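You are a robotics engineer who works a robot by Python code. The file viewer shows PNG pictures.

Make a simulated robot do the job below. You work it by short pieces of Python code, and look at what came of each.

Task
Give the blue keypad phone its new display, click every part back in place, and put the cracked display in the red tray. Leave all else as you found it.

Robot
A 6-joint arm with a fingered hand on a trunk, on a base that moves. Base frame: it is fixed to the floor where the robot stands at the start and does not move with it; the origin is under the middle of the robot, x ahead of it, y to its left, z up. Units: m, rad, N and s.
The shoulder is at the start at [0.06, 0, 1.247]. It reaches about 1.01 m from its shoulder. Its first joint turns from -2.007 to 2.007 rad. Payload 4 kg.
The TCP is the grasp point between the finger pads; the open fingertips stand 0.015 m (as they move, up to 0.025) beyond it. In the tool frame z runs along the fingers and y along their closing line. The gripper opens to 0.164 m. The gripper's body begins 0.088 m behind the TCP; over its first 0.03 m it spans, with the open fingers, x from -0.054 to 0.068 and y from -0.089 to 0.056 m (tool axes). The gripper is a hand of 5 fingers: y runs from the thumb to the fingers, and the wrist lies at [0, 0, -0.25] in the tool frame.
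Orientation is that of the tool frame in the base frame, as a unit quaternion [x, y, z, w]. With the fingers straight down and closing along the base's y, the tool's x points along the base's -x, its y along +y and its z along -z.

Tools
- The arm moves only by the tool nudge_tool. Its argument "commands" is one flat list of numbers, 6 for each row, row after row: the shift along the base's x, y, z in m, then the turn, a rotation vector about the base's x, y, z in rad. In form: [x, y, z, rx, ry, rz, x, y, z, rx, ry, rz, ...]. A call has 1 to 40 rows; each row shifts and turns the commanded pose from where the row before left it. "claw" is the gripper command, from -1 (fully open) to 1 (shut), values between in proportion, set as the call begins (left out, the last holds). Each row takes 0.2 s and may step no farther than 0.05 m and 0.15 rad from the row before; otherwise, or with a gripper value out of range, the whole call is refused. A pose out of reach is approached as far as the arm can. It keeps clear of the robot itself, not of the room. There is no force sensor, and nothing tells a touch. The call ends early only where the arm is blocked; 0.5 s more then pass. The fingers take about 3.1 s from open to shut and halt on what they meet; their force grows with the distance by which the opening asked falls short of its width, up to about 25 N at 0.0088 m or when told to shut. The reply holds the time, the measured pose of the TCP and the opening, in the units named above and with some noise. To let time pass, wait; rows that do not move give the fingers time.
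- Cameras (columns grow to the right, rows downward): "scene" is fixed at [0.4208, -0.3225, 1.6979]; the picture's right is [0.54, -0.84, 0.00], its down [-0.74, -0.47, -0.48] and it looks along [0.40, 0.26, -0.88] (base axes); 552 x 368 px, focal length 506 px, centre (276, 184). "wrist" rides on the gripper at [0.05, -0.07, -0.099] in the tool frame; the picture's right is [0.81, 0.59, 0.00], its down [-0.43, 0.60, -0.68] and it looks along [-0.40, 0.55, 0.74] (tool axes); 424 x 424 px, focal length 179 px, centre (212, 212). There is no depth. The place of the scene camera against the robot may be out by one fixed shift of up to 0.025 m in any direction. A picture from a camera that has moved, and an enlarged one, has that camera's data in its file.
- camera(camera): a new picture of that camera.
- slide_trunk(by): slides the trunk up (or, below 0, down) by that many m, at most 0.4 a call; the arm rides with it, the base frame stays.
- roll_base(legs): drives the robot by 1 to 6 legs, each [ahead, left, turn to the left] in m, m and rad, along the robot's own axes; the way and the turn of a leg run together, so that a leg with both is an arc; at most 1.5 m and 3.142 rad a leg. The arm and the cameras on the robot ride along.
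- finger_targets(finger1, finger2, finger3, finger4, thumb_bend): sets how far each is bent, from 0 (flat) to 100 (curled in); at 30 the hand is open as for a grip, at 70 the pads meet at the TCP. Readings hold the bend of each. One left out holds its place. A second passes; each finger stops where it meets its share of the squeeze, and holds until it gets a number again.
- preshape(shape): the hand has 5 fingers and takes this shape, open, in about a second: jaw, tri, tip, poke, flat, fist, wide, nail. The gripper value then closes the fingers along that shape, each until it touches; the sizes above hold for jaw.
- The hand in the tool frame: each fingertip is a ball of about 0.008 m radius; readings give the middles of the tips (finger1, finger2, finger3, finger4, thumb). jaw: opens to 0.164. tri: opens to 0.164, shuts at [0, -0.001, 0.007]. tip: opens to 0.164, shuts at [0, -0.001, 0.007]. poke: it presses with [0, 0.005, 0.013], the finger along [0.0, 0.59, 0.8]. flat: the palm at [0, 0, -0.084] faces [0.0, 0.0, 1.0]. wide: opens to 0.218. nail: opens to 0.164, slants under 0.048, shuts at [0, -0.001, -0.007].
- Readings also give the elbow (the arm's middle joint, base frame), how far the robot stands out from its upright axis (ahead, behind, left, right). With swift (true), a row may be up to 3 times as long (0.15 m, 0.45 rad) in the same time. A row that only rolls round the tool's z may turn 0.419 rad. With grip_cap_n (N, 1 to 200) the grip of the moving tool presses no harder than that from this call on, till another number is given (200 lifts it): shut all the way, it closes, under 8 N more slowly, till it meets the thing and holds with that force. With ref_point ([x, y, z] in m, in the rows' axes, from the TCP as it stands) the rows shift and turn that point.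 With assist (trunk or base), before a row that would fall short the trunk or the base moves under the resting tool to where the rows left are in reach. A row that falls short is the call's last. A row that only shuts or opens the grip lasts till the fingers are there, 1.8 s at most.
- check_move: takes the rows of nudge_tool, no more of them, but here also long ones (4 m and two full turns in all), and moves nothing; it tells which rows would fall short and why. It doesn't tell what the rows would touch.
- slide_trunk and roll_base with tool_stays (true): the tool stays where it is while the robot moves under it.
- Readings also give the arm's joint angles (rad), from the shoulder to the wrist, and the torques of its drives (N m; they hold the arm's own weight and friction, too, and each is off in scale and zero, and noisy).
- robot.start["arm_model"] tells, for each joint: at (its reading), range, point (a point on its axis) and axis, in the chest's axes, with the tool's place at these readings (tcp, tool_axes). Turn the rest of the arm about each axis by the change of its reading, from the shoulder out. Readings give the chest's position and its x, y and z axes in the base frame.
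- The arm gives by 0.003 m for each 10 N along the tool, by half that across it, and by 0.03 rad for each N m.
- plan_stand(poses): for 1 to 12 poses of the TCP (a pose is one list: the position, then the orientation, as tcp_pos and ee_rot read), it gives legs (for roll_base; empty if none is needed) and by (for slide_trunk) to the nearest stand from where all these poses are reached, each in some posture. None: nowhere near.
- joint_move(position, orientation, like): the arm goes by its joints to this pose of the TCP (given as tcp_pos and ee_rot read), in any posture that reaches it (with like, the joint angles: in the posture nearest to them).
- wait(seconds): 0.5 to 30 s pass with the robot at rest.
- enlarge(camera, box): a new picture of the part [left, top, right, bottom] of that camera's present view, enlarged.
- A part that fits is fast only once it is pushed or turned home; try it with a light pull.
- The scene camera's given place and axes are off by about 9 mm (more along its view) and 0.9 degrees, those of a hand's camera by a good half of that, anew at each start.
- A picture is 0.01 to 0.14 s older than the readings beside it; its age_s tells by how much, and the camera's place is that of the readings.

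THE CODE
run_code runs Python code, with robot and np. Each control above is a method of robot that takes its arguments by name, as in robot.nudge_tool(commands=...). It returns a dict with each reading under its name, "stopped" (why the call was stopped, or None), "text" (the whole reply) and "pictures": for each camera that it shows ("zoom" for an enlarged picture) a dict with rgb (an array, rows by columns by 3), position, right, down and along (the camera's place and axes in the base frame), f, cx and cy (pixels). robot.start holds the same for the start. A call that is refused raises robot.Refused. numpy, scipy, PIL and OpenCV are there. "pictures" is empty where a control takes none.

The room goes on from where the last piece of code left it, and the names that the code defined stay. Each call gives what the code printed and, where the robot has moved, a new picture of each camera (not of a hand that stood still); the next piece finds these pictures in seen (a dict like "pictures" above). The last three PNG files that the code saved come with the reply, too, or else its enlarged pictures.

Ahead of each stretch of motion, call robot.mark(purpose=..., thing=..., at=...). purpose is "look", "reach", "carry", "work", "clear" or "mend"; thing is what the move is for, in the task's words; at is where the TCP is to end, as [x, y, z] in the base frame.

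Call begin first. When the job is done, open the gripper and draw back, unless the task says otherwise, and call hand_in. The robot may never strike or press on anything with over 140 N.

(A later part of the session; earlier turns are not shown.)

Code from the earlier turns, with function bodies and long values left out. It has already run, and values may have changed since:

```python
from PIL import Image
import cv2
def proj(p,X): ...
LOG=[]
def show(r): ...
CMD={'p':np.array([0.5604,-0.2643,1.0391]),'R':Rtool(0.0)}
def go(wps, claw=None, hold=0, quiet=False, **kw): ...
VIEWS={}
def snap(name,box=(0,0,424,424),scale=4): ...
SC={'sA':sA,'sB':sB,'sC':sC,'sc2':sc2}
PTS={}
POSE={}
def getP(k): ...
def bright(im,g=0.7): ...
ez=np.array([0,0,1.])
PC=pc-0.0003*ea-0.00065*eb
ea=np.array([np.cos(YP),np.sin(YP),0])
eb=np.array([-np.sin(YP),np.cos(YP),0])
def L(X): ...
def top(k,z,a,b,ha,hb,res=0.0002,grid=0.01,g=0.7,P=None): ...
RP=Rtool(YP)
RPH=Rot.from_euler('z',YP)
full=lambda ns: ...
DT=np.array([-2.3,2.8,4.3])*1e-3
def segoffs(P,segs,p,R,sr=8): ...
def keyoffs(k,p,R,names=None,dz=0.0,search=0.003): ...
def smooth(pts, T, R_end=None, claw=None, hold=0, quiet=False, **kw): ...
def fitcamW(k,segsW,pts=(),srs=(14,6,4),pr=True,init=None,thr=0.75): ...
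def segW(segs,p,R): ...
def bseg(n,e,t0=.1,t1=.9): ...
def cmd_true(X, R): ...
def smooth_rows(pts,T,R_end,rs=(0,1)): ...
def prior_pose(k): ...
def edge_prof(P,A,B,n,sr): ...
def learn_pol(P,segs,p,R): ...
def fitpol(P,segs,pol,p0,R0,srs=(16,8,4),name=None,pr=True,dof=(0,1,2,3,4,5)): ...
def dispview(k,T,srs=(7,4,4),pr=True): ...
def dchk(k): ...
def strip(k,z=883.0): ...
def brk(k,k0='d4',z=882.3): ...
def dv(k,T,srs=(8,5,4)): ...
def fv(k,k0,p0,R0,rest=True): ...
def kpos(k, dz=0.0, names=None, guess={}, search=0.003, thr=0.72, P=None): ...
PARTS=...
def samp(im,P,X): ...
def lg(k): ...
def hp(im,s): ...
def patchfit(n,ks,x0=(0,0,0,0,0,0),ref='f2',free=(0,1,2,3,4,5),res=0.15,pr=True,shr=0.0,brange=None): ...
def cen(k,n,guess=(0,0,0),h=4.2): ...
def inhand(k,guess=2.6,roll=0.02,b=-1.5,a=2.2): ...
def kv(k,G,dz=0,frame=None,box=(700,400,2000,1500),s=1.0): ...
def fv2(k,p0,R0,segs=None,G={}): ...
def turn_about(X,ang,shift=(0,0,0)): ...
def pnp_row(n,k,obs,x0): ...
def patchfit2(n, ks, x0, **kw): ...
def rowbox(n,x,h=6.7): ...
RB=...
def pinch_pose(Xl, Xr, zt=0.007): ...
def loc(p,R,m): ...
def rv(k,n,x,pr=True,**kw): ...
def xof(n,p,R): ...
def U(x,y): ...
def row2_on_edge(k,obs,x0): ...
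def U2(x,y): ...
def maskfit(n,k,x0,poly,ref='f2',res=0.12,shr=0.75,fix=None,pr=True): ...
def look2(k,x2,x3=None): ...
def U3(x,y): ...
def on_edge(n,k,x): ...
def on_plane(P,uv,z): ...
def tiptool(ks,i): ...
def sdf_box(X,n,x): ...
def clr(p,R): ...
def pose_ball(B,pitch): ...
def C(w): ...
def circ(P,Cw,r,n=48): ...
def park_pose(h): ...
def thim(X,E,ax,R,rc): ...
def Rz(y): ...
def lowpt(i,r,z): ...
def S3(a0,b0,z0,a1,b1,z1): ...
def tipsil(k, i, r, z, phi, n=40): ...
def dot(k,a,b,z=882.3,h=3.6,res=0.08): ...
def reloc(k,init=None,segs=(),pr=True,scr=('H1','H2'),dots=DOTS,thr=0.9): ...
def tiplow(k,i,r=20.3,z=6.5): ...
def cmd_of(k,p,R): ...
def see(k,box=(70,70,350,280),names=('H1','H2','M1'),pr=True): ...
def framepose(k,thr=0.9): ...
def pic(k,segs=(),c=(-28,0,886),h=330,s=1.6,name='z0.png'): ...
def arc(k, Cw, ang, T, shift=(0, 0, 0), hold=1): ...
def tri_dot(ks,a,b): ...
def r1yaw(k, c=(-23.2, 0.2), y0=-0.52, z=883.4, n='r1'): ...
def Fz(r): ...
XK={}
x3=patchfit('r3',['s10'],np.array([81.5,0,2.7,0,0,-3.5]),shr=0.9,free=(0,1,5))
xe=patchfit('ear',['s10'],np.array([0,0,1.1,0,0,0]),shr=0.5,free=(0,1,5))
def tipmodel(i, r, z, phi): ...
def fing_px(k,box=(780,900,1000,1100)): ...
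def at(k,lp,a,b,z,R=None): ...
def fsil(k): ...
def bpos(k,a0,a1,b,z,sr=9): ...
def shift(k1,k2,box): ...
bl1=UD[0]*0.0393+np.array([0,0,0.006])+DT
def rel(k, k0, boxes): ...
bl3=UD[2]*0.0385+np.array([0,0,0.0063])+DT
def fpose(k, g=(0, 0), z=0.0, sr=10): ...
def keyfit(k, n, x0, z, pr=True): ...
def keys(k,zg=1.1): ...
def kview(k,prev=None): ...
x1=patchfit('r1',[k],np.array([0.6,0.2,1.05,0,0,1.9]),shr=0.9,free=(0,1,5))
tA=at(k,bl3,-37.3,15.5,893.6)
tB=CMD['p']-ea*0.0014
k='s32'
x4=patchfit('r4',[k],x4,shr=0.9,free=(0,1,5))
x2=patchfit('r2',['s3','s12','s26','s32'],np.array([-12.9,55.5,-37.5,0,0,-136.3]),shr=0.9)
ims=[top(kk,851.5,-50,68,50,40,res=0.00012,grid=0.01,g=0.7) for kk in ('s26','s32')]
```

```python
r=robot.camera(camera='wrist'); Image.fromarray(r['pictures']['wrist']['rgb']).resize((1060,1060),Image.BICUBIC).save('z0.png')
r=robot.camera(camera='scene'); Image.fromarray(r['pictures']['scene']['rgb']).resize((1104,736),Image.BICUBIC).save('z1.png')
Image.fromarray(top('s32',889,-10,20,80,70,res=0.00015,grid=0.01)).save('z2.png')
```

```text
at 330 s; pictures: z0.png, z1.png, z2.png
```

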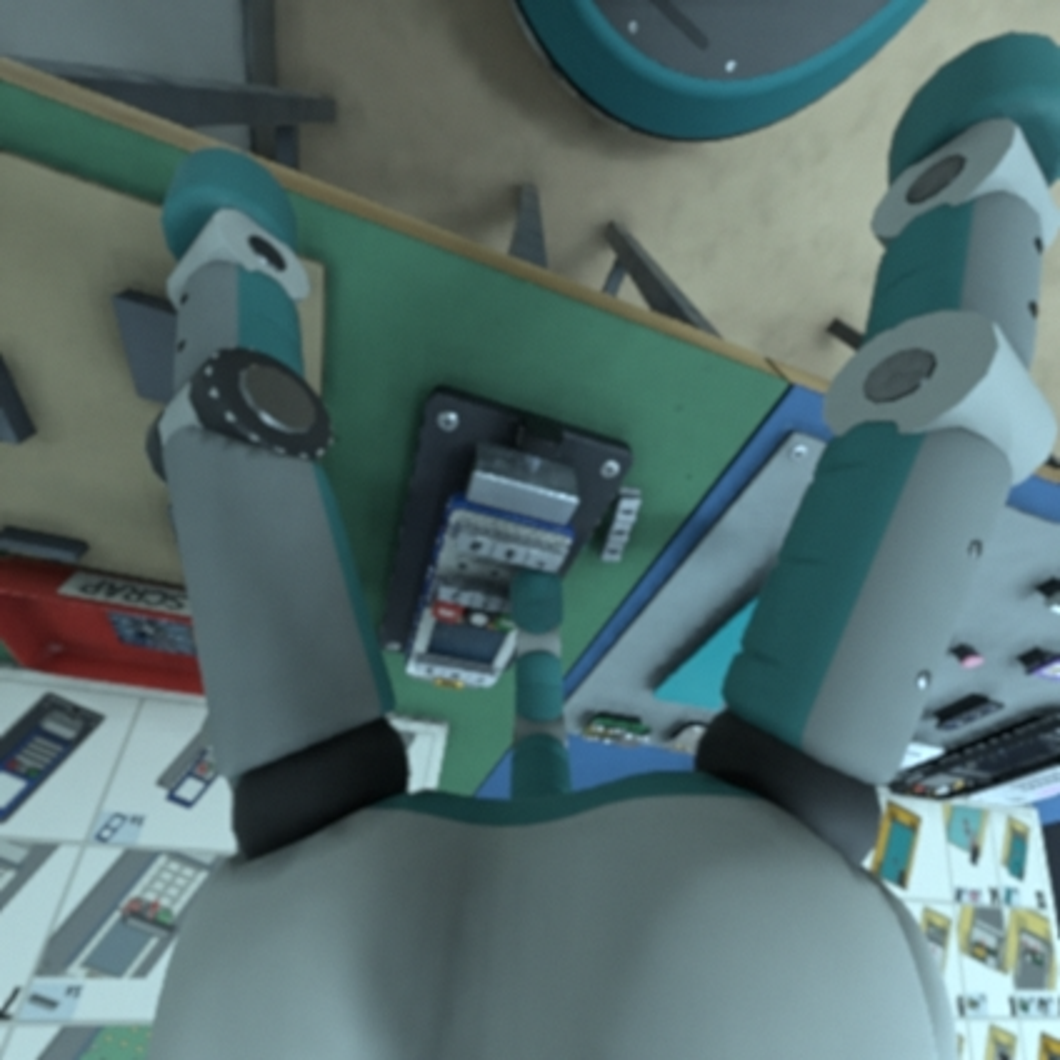

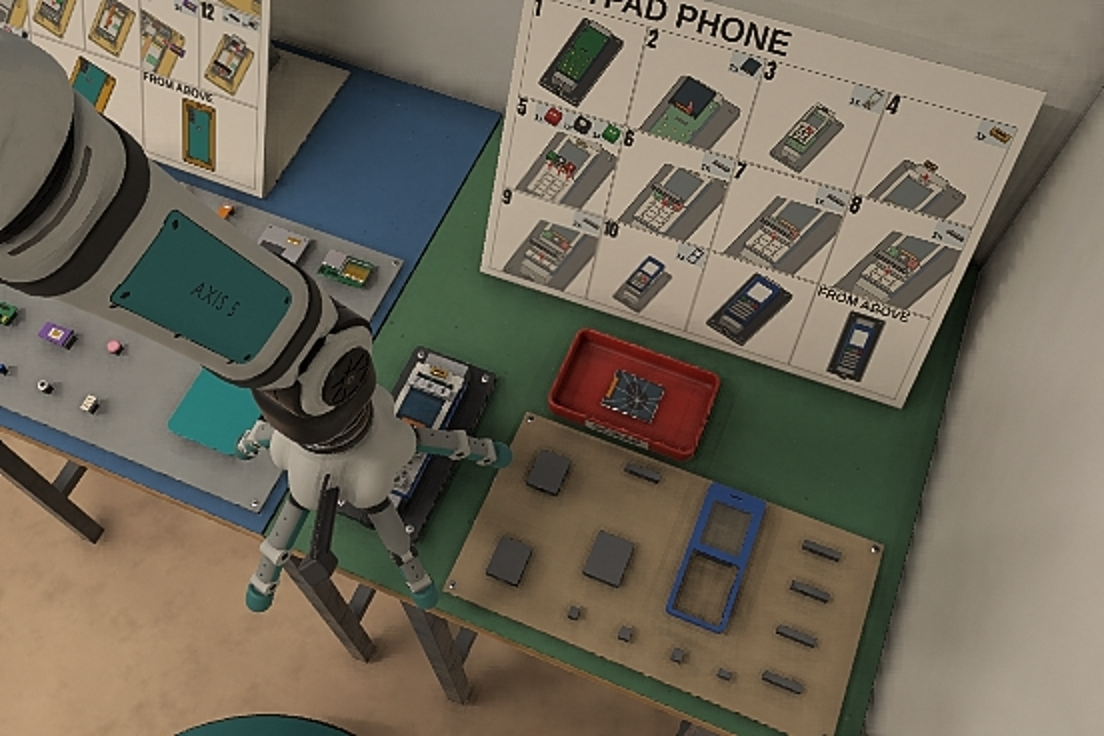

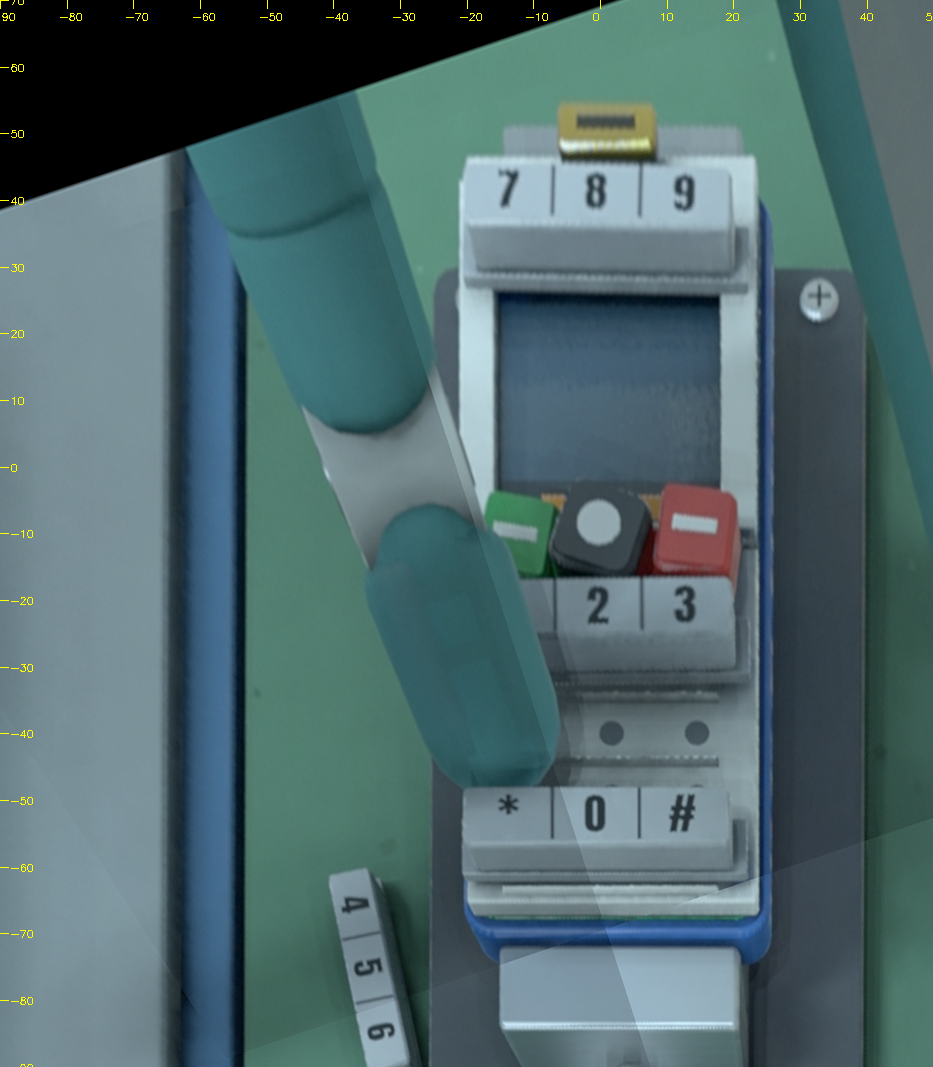

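```python
print(robot.start['arm_model']); print(RB); print({k:L(v) for k,v in PTS.items()})
print(list(VIEWS))
```

```text
{'at': [0.65677, 0.2995, 0.0, 2.14134, 0.0, 0.70075, -2.22756], 'range': [[-1.95477, 1.95477], [-0.31416, 2.70526], [0.0, 0.0], [0.03491, 2.56563], [-2.86234, 2.86234], [-1.41372, 1.41372], [-3.00197, 3.00197]], 'point': [[0.059, 0.0001, -0.0996], [0.0589, 0.0001, 0.0004], [0.0836, -0.0189, 0.1015], [0.1705, -0.0861, 0.3261], [0.2602, -0.1552, 0.2524], [0.4008, -0.2635, 0.0424], [0.4009, -0.2635, -0.0276]], 'axis': [[0.0009, -0.0001, -1.0], [0.6105, 0.792, 0.0005], [0.0, 0.0, 0.0], [0.6105, 0.792, 0.0005], [0.5113, -0.3937, -0.7639], [0.6105, 0.792, 0.0004], [0.0009, -0.0002, -1.0]], 'slides': [False, False, False, False, False, False, False], 'tcp': [0.401, -0.2635, -0.2076], 'tool_axes': [[-1.0, 0.0, -0.0009], [0.0, 1.0, -0.0002], [0.0009, -0.0002, -1.0]]}
[((4.25, -20, 0), (4.25, 20, 0)), ((-4.25, -20, 0), (-4.25, 20, 0)), ((-4.25, 20, 0), (4.25, 20, 0)), ((-4.25, -20, 0), (4.25, -20, 0)), ((4.25, -22, -6.7), (4.25, 22, -6.7)), ((-4.25, 22, -6.7), (4.25, 22, -6.7)), ((-4.25, -22, -6.7), (4.25, -22, -6.7))]
{'H1': array([-79.53, -33.42, 856.44]), 'H2': array([-79.63,  32.8 , 856.44]), 'H3': array([ 79.34, -33.06, 856.44]), 'M1': array([-108.58,  -87.18,  851.28]), 'crack': array([ 28.48,  -3.12, 882.99]), 'red': array([-10.23, -14.19, 889.1 ]), 'green': array([-10.14,  13.99, 889.1 ]), 'black': array([-10.3 ,  -0.01, 889.21]), 'Dnr': array([ -95.75, -142.37,  862.56]), 'Dfr': array([ -48.72, -142.27,  860.98]), 'Dfl': array([ -48.88, -103.  ,  860.65]), 'Dnl': array([ -95.88, -103.29,  861.62]), 'M2': array([ 58.83, -87.25, 851.27]), 'M3': array([  58.23, -409.29,  851.29]), 'k3': array([-22.89, -13.13, 888.95]), 'k2': array([-22.94,  -0.29, 889.09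]), 'k1': array([-22.82,  12.57, 888.95]), 'k6': array([-32.92, -13.16, 889.03]), 'k5': array([-32.7 ,  -0.1 , 889.01]), 'k9': array([-42.97, -13.  , 889.  ]), 'k8': array([-42.91,  -0.11, 888.99]), 'k7': array([-42.75,  12.9 , 888.97]), 'kh': array([-53.08, -13.09, 888.95]), 'k0': array([-53.15,   0.04, 888.9 ]), 'ks': array([-51.9 ,  12.88, 888.9 ]), 'slot': array([ 54.59,  -0.15, 887.58]), 'Wfr': array([ 45.21, -17.74, 888.25]), 'Wnl': array([  4.85,  19.08, 885.53]), 'Kfr': array([ -3.19, -20.79, 888.09]), 'Knr': array([-58.26, -20.44, 887.25]), 'H1b': array([-79.53, -33.45, 856.44]), 'M2b': array([ 58.83, -87.25, 851.27]), 'D1': array([  -2.82, -109.12,  859.51]), 'D2': array([  31.82, -109.12,  859.51]), 'D3': array([  31.82, -137.86,  859.51]), 'Mc': array([ 63.5, -82.5, 850.3]), 'ear': array([ 54.84,  -0.37, 885.92]), 'p11': array([-10.38, -13.54, 879.27]), 'p12': array([-10.36,  -0.12, 879.27]), 'p13': array([-10.34,  13.62, 879.27]), 'p21': array([-22.81, -13.58, 879.27]), 'p22': array([-22.82,   0.07, 879.27]), 'p23': array([-22.8 ,  13.44, 879.27]), 'p31': array([-33.08, -13.54, 879.27]), 'p32': array([-32.99,  -0.02, 879.27]), 'p33': array([-32.86,  13.53, 879.27]), 'p41': array([-43.08, -13.52, 879.27]), 'p42': array([-43.01,   0.06, 879.27]), 'p43': array([-43.08,  13.45, 879.27]), 'p51': array([-53.23, -13.45, 879.27]), 'p52': array([-53.17,   0.08, 879.27]), 'p53': array([-53.16,  13.54, 879.27])}
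['v0', 'v1', 'v2', 'v3', 'g1', 'g2', 'g3', 'c1', 'c2', 'c3', 'c4', 'f1', 'f2', 'f3', 'f4', 'f5', 'f6', 'f7', 'f8', 'f9', 'f10', 'f11', 'f12', 'f13', 'd1', 'd2', 'd3', 'd4', 'd5', 'd6', 't1', 't2', 'n1', 'n2', 'n3', 'n4', 'n5', 'n6', 'n7', 'n8', 'n9', 'n10', 'n11', 'n12', 'n13', 'n14', 'n15', 'n16', 'n17', 'n18', 'n19', 'n20', 'n21', 'n22', 'n23', 'n24', 'n25', 'n26', 'n27', 'n28', 'n29', 'n30', 'n31', 'n32', 'n33', 'n34', 'n35', 'n36', 'n37', 'n38', 'n39', 'n40', 'n41', 'n42', 'n43', 'n44', 'n45', 'n46', 'n47', 'n48', 'n49', 'n50', 'n51', 'n52', 'n53', 'n54', 'n55', 'n56', 'n57', 'f14', 'f15', 'f16', 'f17', 'f18', 'f19', 'f20', 'r1', 'r2', 'r3', 'r4', 'r5', 'r6', 'r7', 'r8', 'r9', 'r10', 'r11', 'r12', 'r12s', 'r13', 'r13s', 'r14', 'r14s', 'r15', 'r15s', 'r16', 'r16s', 'r17', 'r17s', 's1', 's2', 's3', 's4', 's5', 's6', 's7', 's8', 's9', 's10', 's11', 's12', 's13', 's14', 's15', 's16', 's17', 's18', 's19', 's20', 's21', 's22', 's23', 's24', 's25', 's26', 's27', 's28', 's29', 's30', 's31', 's32']
at 330 s; pictures: none, as the robot has not moved
```

```python
Image.fromarray(top('s32',848,-45,55,80,70,res=0.00015,grid=0.01)).save('z0.png')
seenb=set()
for r in LOG:
    t=np.array(r['fingertips'])
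    if t[4][2]<0.0:
        key=tuple(np.round(r['bend'],0))
        if key not in seenb:
            seenb.add(key); print(r['clock'],r['finger_gap'],r['fingertips'],r['bend'])
```

```text
1, -0.0369, -0.0108], [0.0126, 0.0164, -0.0075], [-0.0123, 0.0158, -0.0078], [-0.1083, -0.0354, -0.0069], [0.0009, -0.0192, -0.007]] [0.0, 70.0, 70.0, 8.0, 58.0]
115.7 0.0247 [[0.1121, -0.0369, -0.0108], [0.0109, 0.0149, -0.0095], [-0.0109, 0.0145, -0.0093], [-0.1083, -0.0354, -0.0069], [0.0005, -0.0184, -0.0089]] [0.0, 71.0, 71.0, 8.0, 58.0]
116.8 0.0232 [[0.1121, -0.0369, -0.0108], [0.0129, 0.0189, -0.0048], [-0.0145, 0.0183, -0.0045], [-0.1083, -0.0354, -0.0069], [0.0005, -0.0224, -0.0048]] [0.0, 67.0, 67.0, 8.0, 58.0]
117.9 0.0504 [[0.1121, -0.0369, -0.0108], [0.0203, 0.027, -0.0059], [-0.0198, 0.0271, -0.0062], [-0.1083, -0.0354, -0.0069], [-0.0002, -0.0335, -0.0062]] [0.0, 61.0, 61.0, 8.0, 51.0]
119.2 0.0483 [[0.1121, -0.0359, -0.0091], [0.0178, 0.0257, -0.0077], [-0.0192, 0.0254, -0.0081], [-0.1083, -0.0354, -0.0069], [-0.0003, -0.032, -0.0078]] [0.0, 63.0, 63.0, 9.0, 52.0]
120.6 0.0405 [[0.1102, -0.0355, -0.0082], [0.0169, 0.0245, -0.0086], [-0.0167, 0.0233, -0.0073], [-0.1078, -0.0349, -0.006], [0.0002, -0.028, -0.007]] [7.0, 65.0, 65.0, 9.0, 54.0]
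121.5 0.0404 [[0.1083, -0.0353, -0.0073], [0.0167, 0.0237, -0.0067], [-0.0167, 0.0233, -0.0073], [-0.1074, -0.0352, -0.0054], [0.0002, -0.028, -0.007]] [10.0, 65.0, 65.0, 10.0, 54.0]
123.1 0.0472 [[0.1083, -0.0353, -0.0073], [0.0176, 0.0252, -0.0075], [-0.0172, 0.0255, -0.0066], [-0.1127, -0.0371, -0.011], [-0.0002, -0.0308, -0.0061]] [9.0, 63.0, 63.0, 0.0, 53.0]
124.9 0.0399 [[0.0991, -0.0309, 0.0004], [0.0149, 0.0218, -0.0088], [-0.0147, 0.0222, -0.0081], [-0.1021, -0.0328, -0.0018], [0.0006, -0.0303, -0.008]] [17.0, 66.0, 66.0, 16.0, 53.0]
126.4 0.0395 [[0.0991, -0.0309, 0.0004], [0.0152, 0.021, -0.008], [-0.0152, 0.0217, -0.0077], [-0.0969, -0.0322, 0.0014], [0.0006, -0.0303, -0.008]] [17.0, 67.0, 67.0, 20.0, 53.0]
127.4 0.0823 [[0.0959, -0.0312, 0.0021], [0.0152, 0.021, -0.008], [-0.0152, 0.0217, -0.0077], [-0.1035, -0.0344, -0.0037], [-0.0003, -0.0315, -0.0065]] [19.0, 67.0, 66.0, 15.0, 53.0]
129.1 0.079 [[0.0927, -0.0299, 0.0036], [0.0158, 0.0174, -0.0095], [-0.0153, 0.02, -0.0086], [-0.1056, -0.0349, -0.0052], [-0.0004, -0.0271, -0.0092]] [22.0, 69.0, 68.0, 12.0, 54.0]
129.8 0.0481 [[0.1133, -0.0371, -0.012], [0.0173, 0.025, -0.0071], [-0.0179, 0.0261, -0.0082], [-0.1118, -0.0378, -0.0102], [-0.0002, -0.0321, -0.0067]] [0.0, 63.0, 63.0, 0.0, 52.0]
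133.6 0.0391 [[0.1079, -0.0349, -0.0072], [0.0152, 0.0228, -0.0071], [-0.0151, 0.0224, -0.0084], [-0.1085, -0.035, -0.0074], [0.0005, -0.0293, -0.0069]] [10.0, 65.0, 66.0, 10.0, 54.0]
134.5 0.0951 [[0.11, -0.0354, -0.0094], [0.0151, 0.0231, -0.0058], [-0.0151, 0.0224, -0.0084], [-0.1106, -0.0353, -0.0089], [0.0005, -0.0293, -0.0069]] [9.0, 65.0, 66.0, 8.0, 54.0]
135.4 0.0958 [[0.111, -0.0361, -0.0091], [0.0151, 0.0228, -0.0082], [-0.0151, 0.0224, -0.0084], [-0.1101, -0.0353, -0.0098], [0.0005, -0.0293, -0.0069]] [8.0, 66.0, 66.0, 8.0, 54.0]
137.1 0.0958 [[0.111, -0.0361, -0.0091], [0.0151, 0.0228, -0.0082], [-0.0151, 0.0224, -0.0084], [-0.1101, -0.0353, -0.0098], [0.0005, -0.0293, -0.0069]] [8.0, 66.0, 67.0, 8.0, 54.0]
139.3 0.0958 [[0.1109, -0.036, -0.0109], [0.0154, 0.0225, -0.0092], [-0.0137, 0.0217, -0.0076], [-0.1111, -0.0364, -0.0106], [-0.0002, -0.0286, -0.0063]] [5.0, 66.0, 67.0, 6.0, 54.0]
140.0 0.0973 [[0.1128, -0.0359, -0.0104], [0.0146, 0.0227, -0.0076], [-0.0137, 0.0217, -0.0076], [-0.1111, -0.0364, -0.0106], [-0.0002, -0.0286, -0.0063]] [0.0, 66.0, 67.0, 2.0, 54.0]
141.6 0.0477 [[0.1128, -0.0359, -0.0104], [0.0174, 0.0265, -0.0061], [-0.0174, 0.025, -0.009], [-0.1111, -0.0364, -0.0106], [-0.0001, -0.033, -0.0059]] [0.0, 63.0, 64.0, 2.0, 51.0]
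142.7 0.0485 [[0.1131, -0.0365, -0.0107], [0.0186, 0.0258, -0.0082], [-0.0193, 0.0255, -0.0075], [-0.1134, -0.0361, -0.0106], [-0.0001, -0.0323, -0.0067]] [0.0, 62.0, 62.0, 0.0, 51.0]
145.0 0.0152 [[0.1135, -0.0368, -0.0106], [0.009, 0.0132, -0.0067], [-0.0085, 0.0132, -0.007], [-0.1123, -0.0355, -0.0105], [-0.0009, -0.0153, -0.007]] [0.0, 72.0, 72.0, 0.0, 60.0]
146.6 0.018 [[0.1093, -0.0359, -0.0077], [0.008, 0.0118, -0.0106], [-0.0072, 0.0106, -0.0111], [-0.1092, -0.0351, -0.0068], [-0.0001, -0.0129, -0.0101]] [8.0, 74.0, 74.0, 9.0, 61.0]
148.1 0.0181 [[0.099, -0.0317, 0.0016], [0.0066, 0.0082, -0.013], [-0.0077, 0.0075, -0.013], [-0.0918, -0.03, 0.0044], [0.0003, -0.0109, -0.0131]] [17.0, 75.0, 76.0, 25.0, 100.0]
149.8 0.016 [[0.1092, -0.0345, -0.0068], [0.0097, 0.0123, -0.0088], [-0.0087, 0.013, -0.0066], [-0.1125, -0.0359, -0.0113], [0.0006, -0.0158, -0.0081]] [8.0, 72.0, 72.0, 0.0, 60.0]
151.9 0.0488 [[0.1092, -0.0345, -0.0068], [0.0193, 0.0267, -0.0069], [-0.0191, 0.0259, -0.0065], [-0.1126, -0.0372, -0.0108], [0.0002, -0.0331, -0.0068]] [8.0, 62.0, 63.0, 0.0, 52.0]
154.7 0.047 [[0.1084, -0.036, -0.0071], [0.0173, 0.0236, -0.0084], [-0.0172, 0.0253, -0.0069], [-0.1111, -0.0358, -0.0094], [0.0003, -0.0308, -0.0065]] [9.0, 64.0, 64.0, 0.0, 52.0]
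155.8 0.0505 [[0.1094, -0.0343, -0.007], [0.0189, 0.0266, -0.0061], [-0.0193, 0.0267, -0.0046], [-0.1111, -0.0358, -0.0094], [-0.0002, -0.0334, -0.0061]] [8.0, 62.0, 61.0, 0.0, 51.0]
158.5 0.0433 [[0.102, -0.0337, 0.0003], [0.0146, 0.0217, -0.0089], [-0.0135, 0.0216, -0.0089], [-0.0992, -0.032, 0.0011], [-0.001, -0.0304, -0.0078]] [16.0, 67.0, 67.0, 18.0, 53.0]
159.5 0.0878 [[0.1036, -0.0327, -0.0014], [0.0142, 0.0208, -0.0077], [-0.014, 0.0207, -0.0076], [-0.1002, -0.0321, 0.0002], [0.0001, -0.0307, -0.0077]] [15.0, 67.0, 67.0, 17.0, 53.0]
161.0 0.089 [[0.1026, -0.0339, -0.0032], [0.0142, 0.0208, -0.0077], [-0.014, 0.0207, -0.0076], [-0.0987, -0.0319, 0.0007], [0.0, -0.0311, -0.0076]] [14.0, 67.0, 67.0, 18.0, 52.0]
164.6 0.0491 [[0.1098, -0.0363, -0.0097], [0.0196, 0.0269, -0.0065], [-0.0184, 0.0263, -0.0071], [-0.1076, -0.0352, -0.0066], [0.0002, -0.0332, -0.0065]] [0.0, 62.0, 62.0, 8.0, 51.0]
165.4 0.0491 [[0.1112, -0.0358, -0.0094], [0.0196, 0.0269, -0.0065], [-0.0184, 0.0263, -0.0071], [-0.1076, -0.0352, -0.0066], [0.0002, -0.0332, -0.0065]] [0.0, 62.0, 62.0, 9.0, 51.0]
167.7 0.0221 [[0.1086, -0.0349, -0.0073], [0.0105, 0.0162, -0.0066], [-0.0114, 0.015, -0.0074], [-0.1103, -0.0349, -0.0083], [0.0005, -0.0188, -0.0084]] [8.0, 71.0, 71.0, 2.0, 59.0]
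172.5 0.0224 [[0.1086, -0.0349, -0.0073], [0.0116, 0.0175, -0.0072], [-0.013, 0.0169, -0.0064], [-0.1103, -0.0349, -0.0083], [-0.0004, -0.0217, -0.0047]] [8.0, 69.0, 69.0, 2.0, 59.0]
173.6 0.05 [[0.1086, -0.0349, -0.0073], [0.0186, 0.0264, -0.0066], [-0.0205, 0.0267, -0.0062], [-0.1103, -0.0349, -0.0083], [-0.0001, -0.033, -0.0054]] [8.0, 62.0, 61.0, 2.0, 52.0]
176.5 0.0519 [[0.1086, -0.0349, -0.0073], [0.02, 0.0284, -0.0038], [-0.0197, 0.0275, -0.0051], [-0.1103, -0.0349, -0.0083], [0.0001, -0.0345, -0.0047]] [8.0, 60.0, 60.0, 2.0, 51.0]
177.6 0.0507 [[0.1086, -0.0349, -0.0073], [0.0191, 0.0275, -0.0059], [-0.0201, 0.027, -0.0056], [-0.1103, -0.0349, -0.0083], [0.0002, -0.0329, -0.0055]] [8.0, 62.0, 61.0, 3.0, 51.0]
178.9 0.0461 [[0.103, -0.0337, -0.0025], [0.0171, 0.0233, -0.0071], [-0.0185, 0.0236, -0.0073], [-0.103, -0.0338, -0.0022], [0.0004, -0.0304, -0.0073]] [14.0, 64.0, 64.0, 14.0, 52.0]
179.5 0.0455 [[0.0986, -0.0316, -0.0012], [0.0171, 0.0233, -0.0071], [-0.0185, 0.0236, -0.0073], [-0.1004, -0.0331, -0.0011], [0.0004, -0.0304, -0.0073]] [18.0, 64.0, 64.0, 15.0, 52.0]
180.4 0.0933 [[0.1079, -0.035, -0.0075], [0.0171, 0.0233, -0.0071], [-0.0185, 0.0236, -0.0073], [-0.1018, -0.0333, -0.0006], [0.0004, -0.0304, -0.0073]] [10.0, 64.0, 64.0, 15.0, 52.0]
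181.6 0.0943 [[0.1094, -0.0346, -0.0082], [0.0171, 0.0233, -0.0071], [-0.0185, 0.0236, -0.0073], [-0.1041, -0.0338, -0.003], [0.0004, -0.0304, -0.0073]] [10.0, 64.0, 64.0, 13.0, 52.0]
188.9 0.0513 [[0.1117, -0.0357, -0.0105], [0.0202, 0.0283, -0.0053], [-0.0201, 0.0281, -0.0049], [-0.1093, -0.0362, -0.0077], [0.0003, -0.0341, -0.0053]] [0.0, 60.0, 60.0, 8.0, 51.0]
191.2 0.052 [[0.1115, -0.0369, -0.0109], [0.0202, 0.0283, -0.0053], [-0.0201, 0.0281, -0.0049], [-0.1129, -0.0363, -0.0112], [0.0003, -0.0341, -0.0053]] [0.0, 60.0, 60.0, 0.0, 50.0]
at 330 s; pictures: z0.png
```

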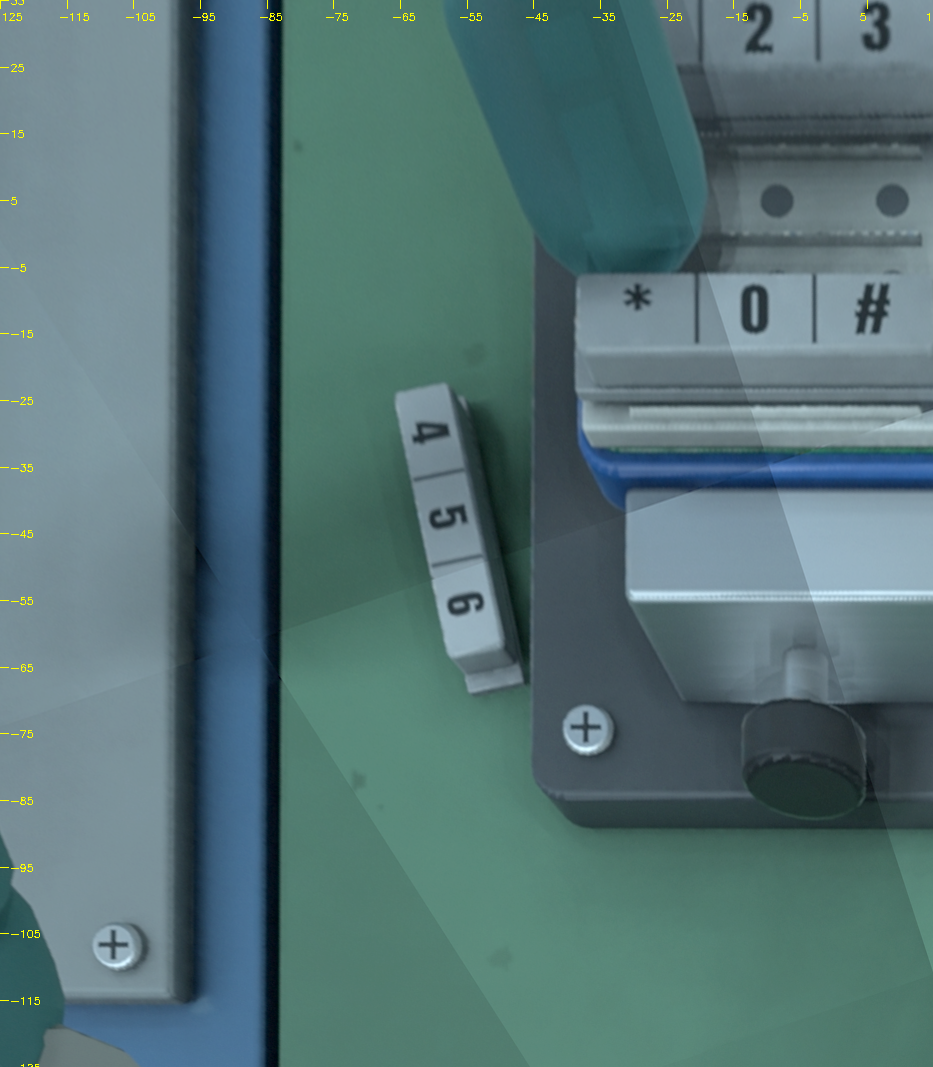

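```python
for i,k in enumerate(['f17','n5','d2']):
    P=getP(k); im=bright(P['rgb'],0.7).copy(); p,R=POSE[k]
    T=np.array(VIEWS[k]['read']['fingertips'])
    for t in T[[1,2,4]]:
        X=p+R.apply(t+DT); u=proj(P,X); rr=P['f']*0.008/np.linalg.norm(X-P['position'])
        cv2.circle(im,tuple(np.round(u).astype(int)),int(rr),(255,255,0),1)
    Image.fromarray(im).resize((im.shape[1]*2//3,im.shape[0]*2//3),Image.LANCZOS).save(f'z{i}.png'); print(k,im.shape,T,VIEWS[k]['read']['finger_gap'],L(p))
P=getP('s32')
```

```text
f17 (1800, 2400, 3) [[ 0.1094 -0.0346 -0.0082]
 [ 0.0171  0.0233 -0.0071]
 [-0.0175  0.0236 -0.0068]
 [-0.1041 -0.0338 -0.003 ]
 [ 0.0004 -0.0304 -0.0073]] 0.0943 [ 20.72   0.89 895.7 ]
n5 (1800, 2400, 3) [[ 0.1018 -0.0325 -0.003 ]
 [ 0.0168  0.0206 -0.008 ]
 [-0.0164  0.0214 -0.0078]
 [-0.1026 -0.0339 -0.0033]
 [ 0.0003 -0.0309 -0.0081]] 0.0867 [ 22.16   3.09 892.08]
d2 (1800, 2400, 3) [[ 0.1124 -0.0369 -0.0115]
 [ 0.0174  0.0242 -0.0073]
 [-0.0181  0.0244 -0.0087]
 [-0.1132 -0.0356 -0.0115]
 [-0.0001 -0.0297 -0.0078]] 0.0423 [ 21.4    1.2  903.36]
at 330 s; pictures: z0.png, z1.png, z2.png
```

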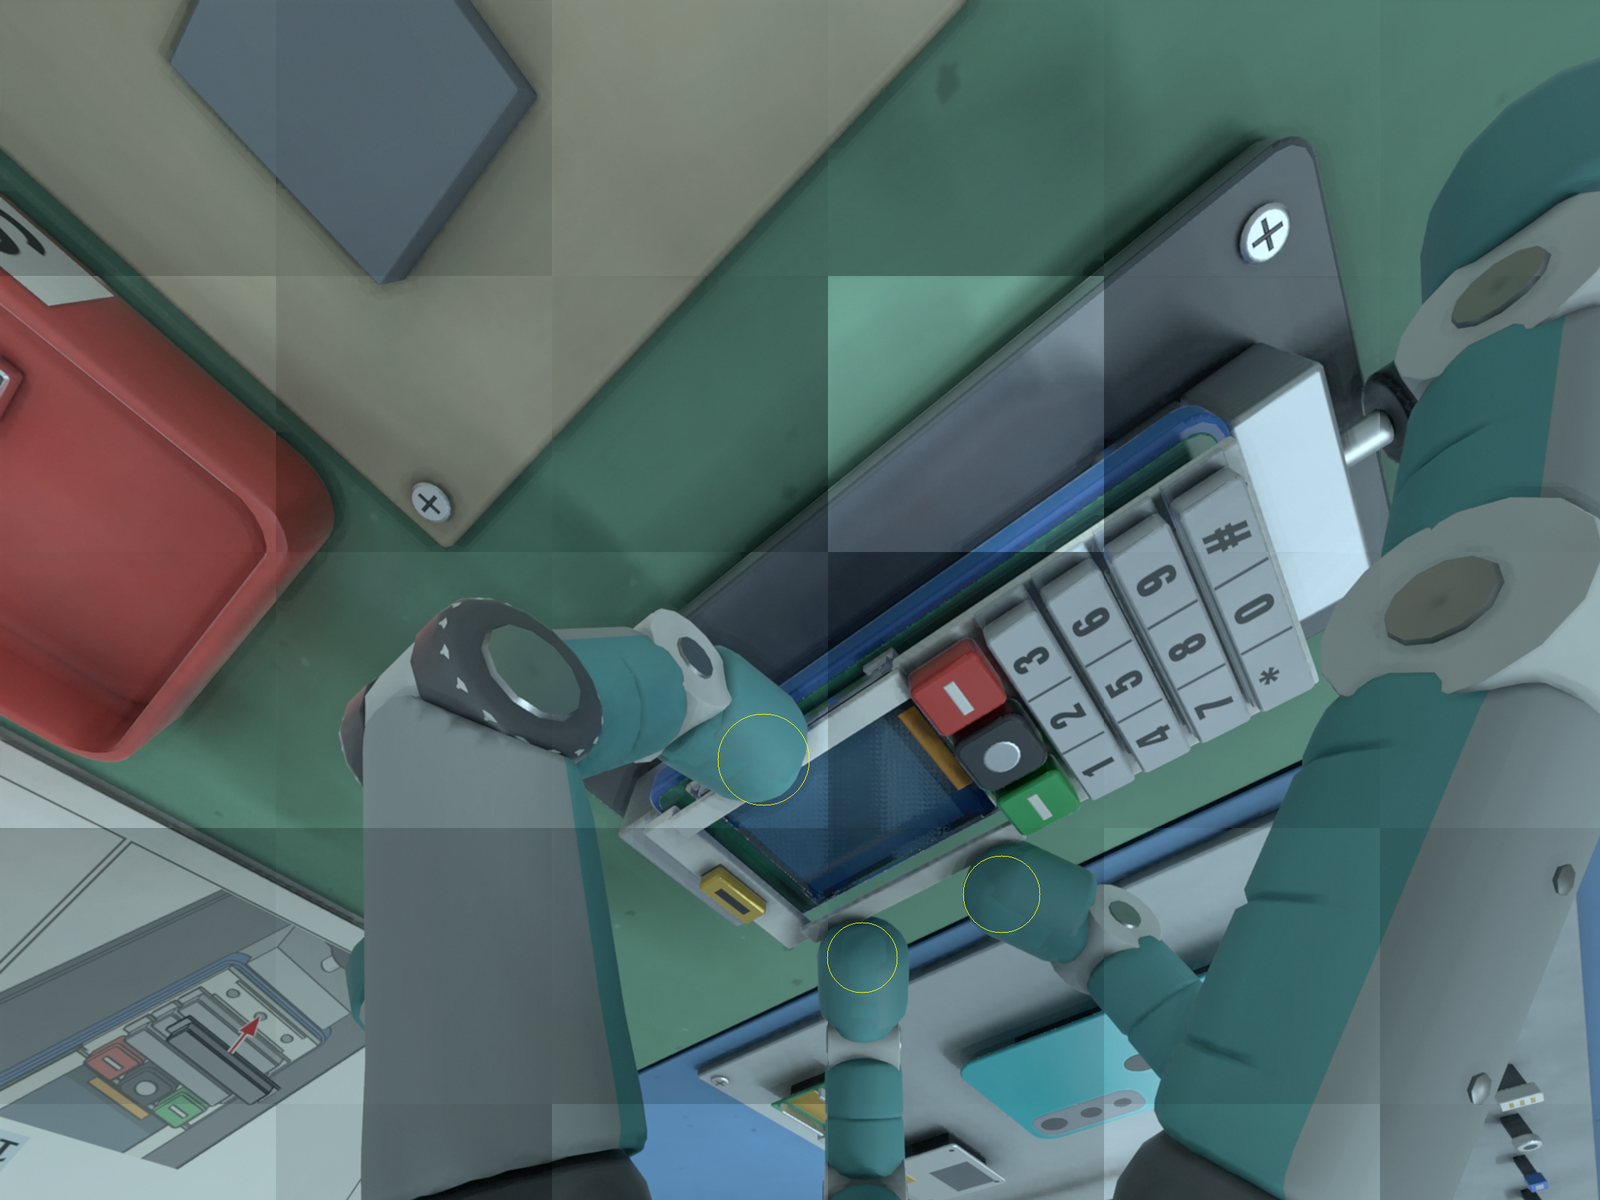

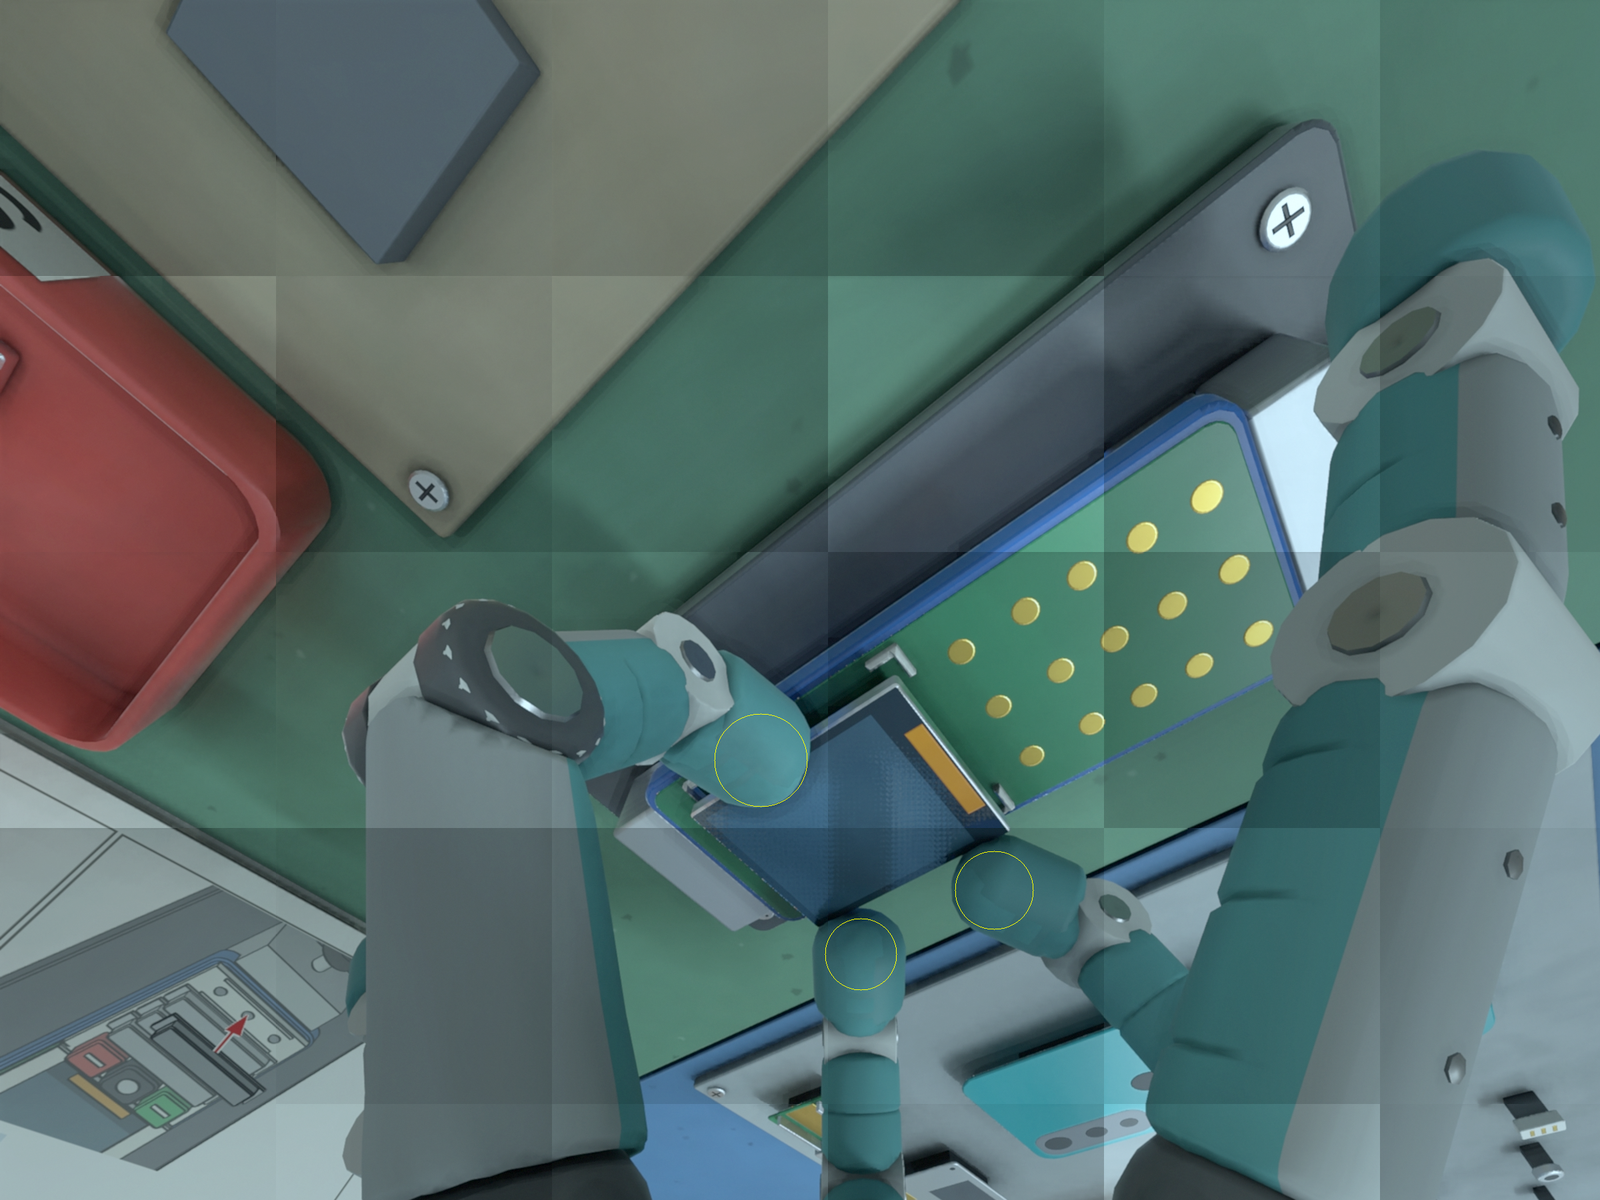

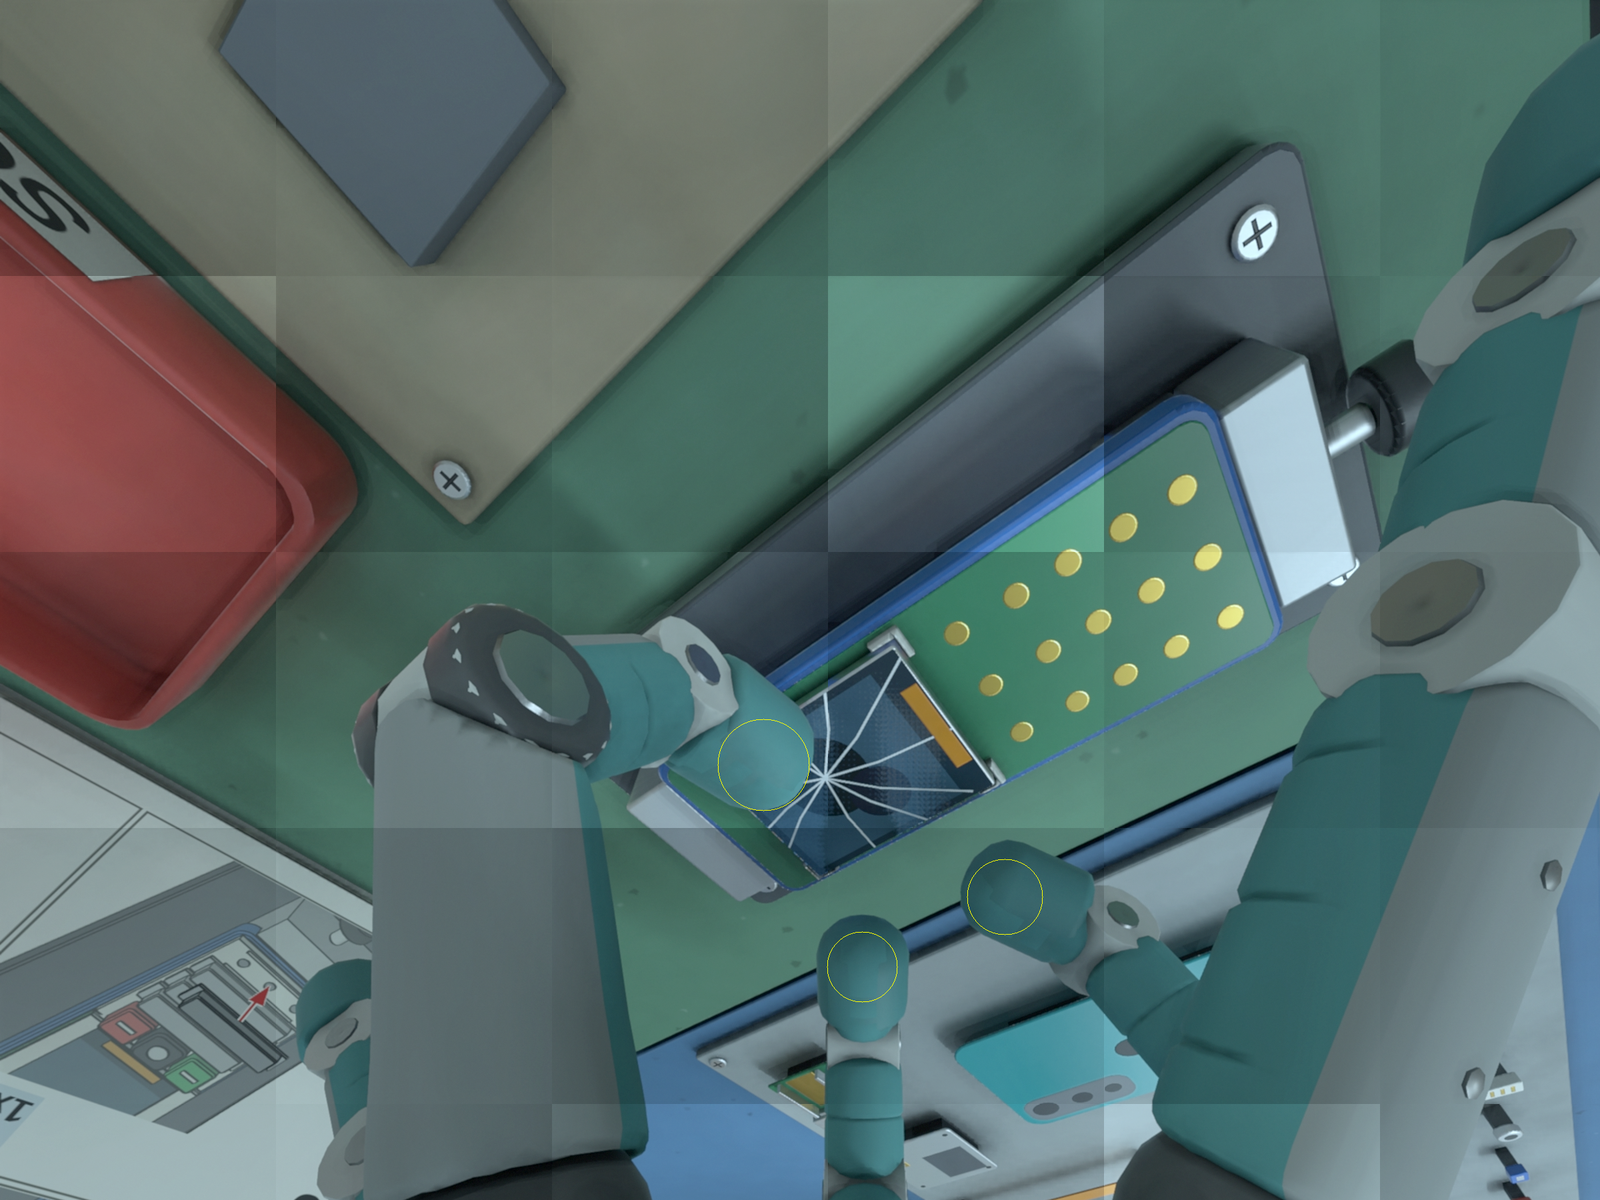

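```python
print(list(SC), {k:SC[k]['rgb'].shape for k in SC})
k0=list(SC)[0]
snap('s33',(0,0,424,424),4); POSE['s33']=POSE['s32']
Image.fromarray(top('s33',846,-50,90,130,170,res=0.0003,grid=0.02)).save('z0.png')
Image.fromarray(top(k0,851,-50,90,130,170,res=0.0003,grid=0.02)).save('z1.png')
for k in VIEWS:
    if k in POSE and VIEWS[k]['rgb'].shape[0]>=1690 and k[0] in 'vgc': print(k,L(POSE[k][0]),VIEWS[k]['rgb'].shape)
```

```text
['sA', 'sB', 'sC', 'sc2', 'sg1', 'sc3', 'st', 'post2', 'm1', 'm2', 'm3', 'm4', 'm5', 'm6', 'm7', 'm8'] {'sA': (368, 552, 3), 'sB': (368, 552, 3), 'sC': (368, 552, 3), 'sc2': (1040, 1500, 3), 'sg1': (780, 720, 3), 'sc3': (660, 960, 3), 'st': (840, 1020, 3), 'post2': (1260, 1740, 3), 'm1': (600, 600, 3), 'm2': (480, 420, 3), 'm3': (540, 480, 3), 'm4': (540, 480, 3), 'm5': (450, 360, 3), 'm6': (600, 480, 3), 'm7': (540, 480, 3), 'm8': (450, 480, 3)}
v1 [ -55.47 -191.83  989.98] (1696, 1696, 3)
v3 [  0.25   4.97 914.37] (1860, 2280, 3)
at 330 s; pictures: z0.png, z1.png
```

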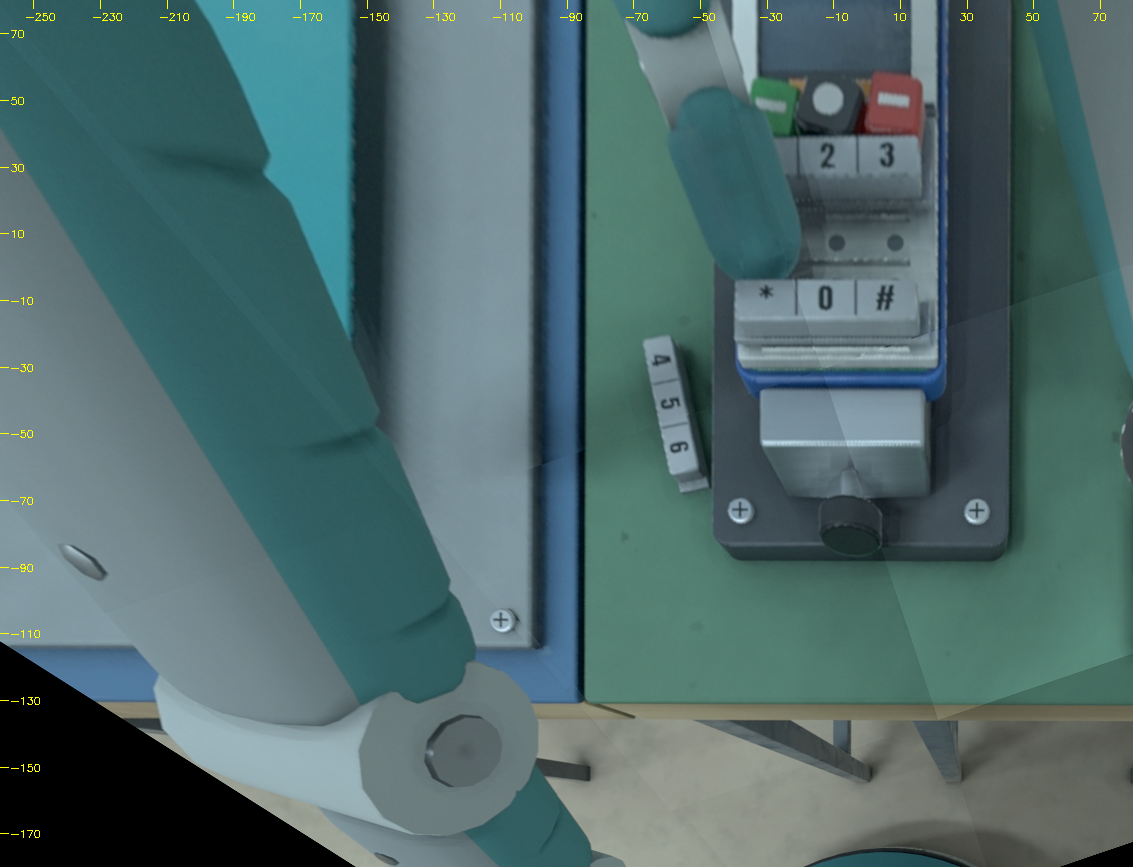

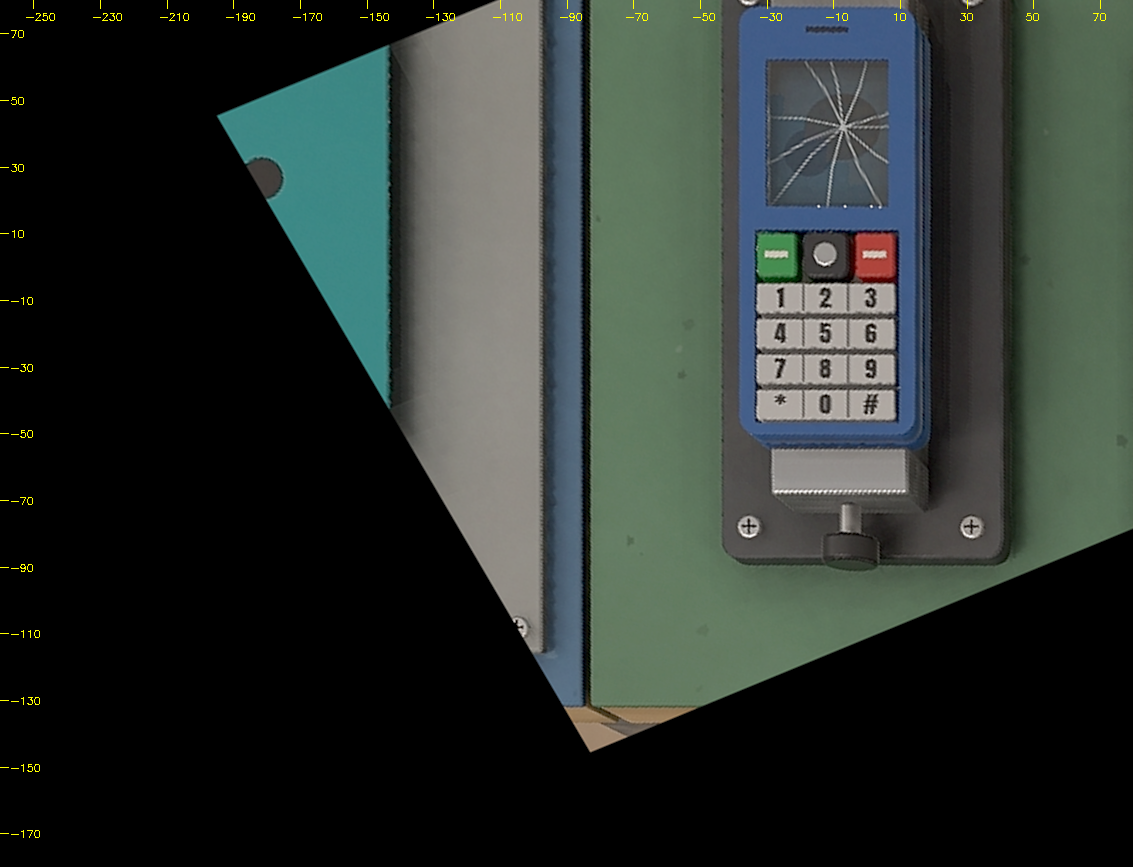

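```python
def edge_b(k,z,a0,a1,b0,b1):
    im=top(k,z,(a0+a1)/2,(b0+b1)/2,(a1-a0)/2,(b1-b0)/2,res=0.0001,grid=0,g=1).astype(float)
    f=(im[...,1]-im[...,0]).mean(0); B=b1-(np.arange(len(f))+0.5)*0.1
    g=-np.gradient(cv2.GaussianBlur(f[None],(0,0),3)[0]); return round(B[g.argmax()],1)
for z in (850,855,860,865,870):
    print(z,edge_b('s33',z,-25,-5,120,165),edge_b('sA',z,-25,-5,120,165))
Image.fromarray(top('sB',860,-30,120,130,170,res=0.0003,grid=0.02)).save('z0.png')
Image.fromarray(top('sC',860,-30,120,130,170,res=0.0003,grid=0.02)).save('z1.png')
Image.fromarray(top('v1',860,-30,120,130,170,res=0.0003,grid=0.02)).save('z2.png')
```

```text
850 150.2 143.8
855 144.4 141.4
860 138.6 139.0
865 132.8 136.6
870 127.0 134.2
at 330 s; pictures: z0.png, z1.png, z2.png
```

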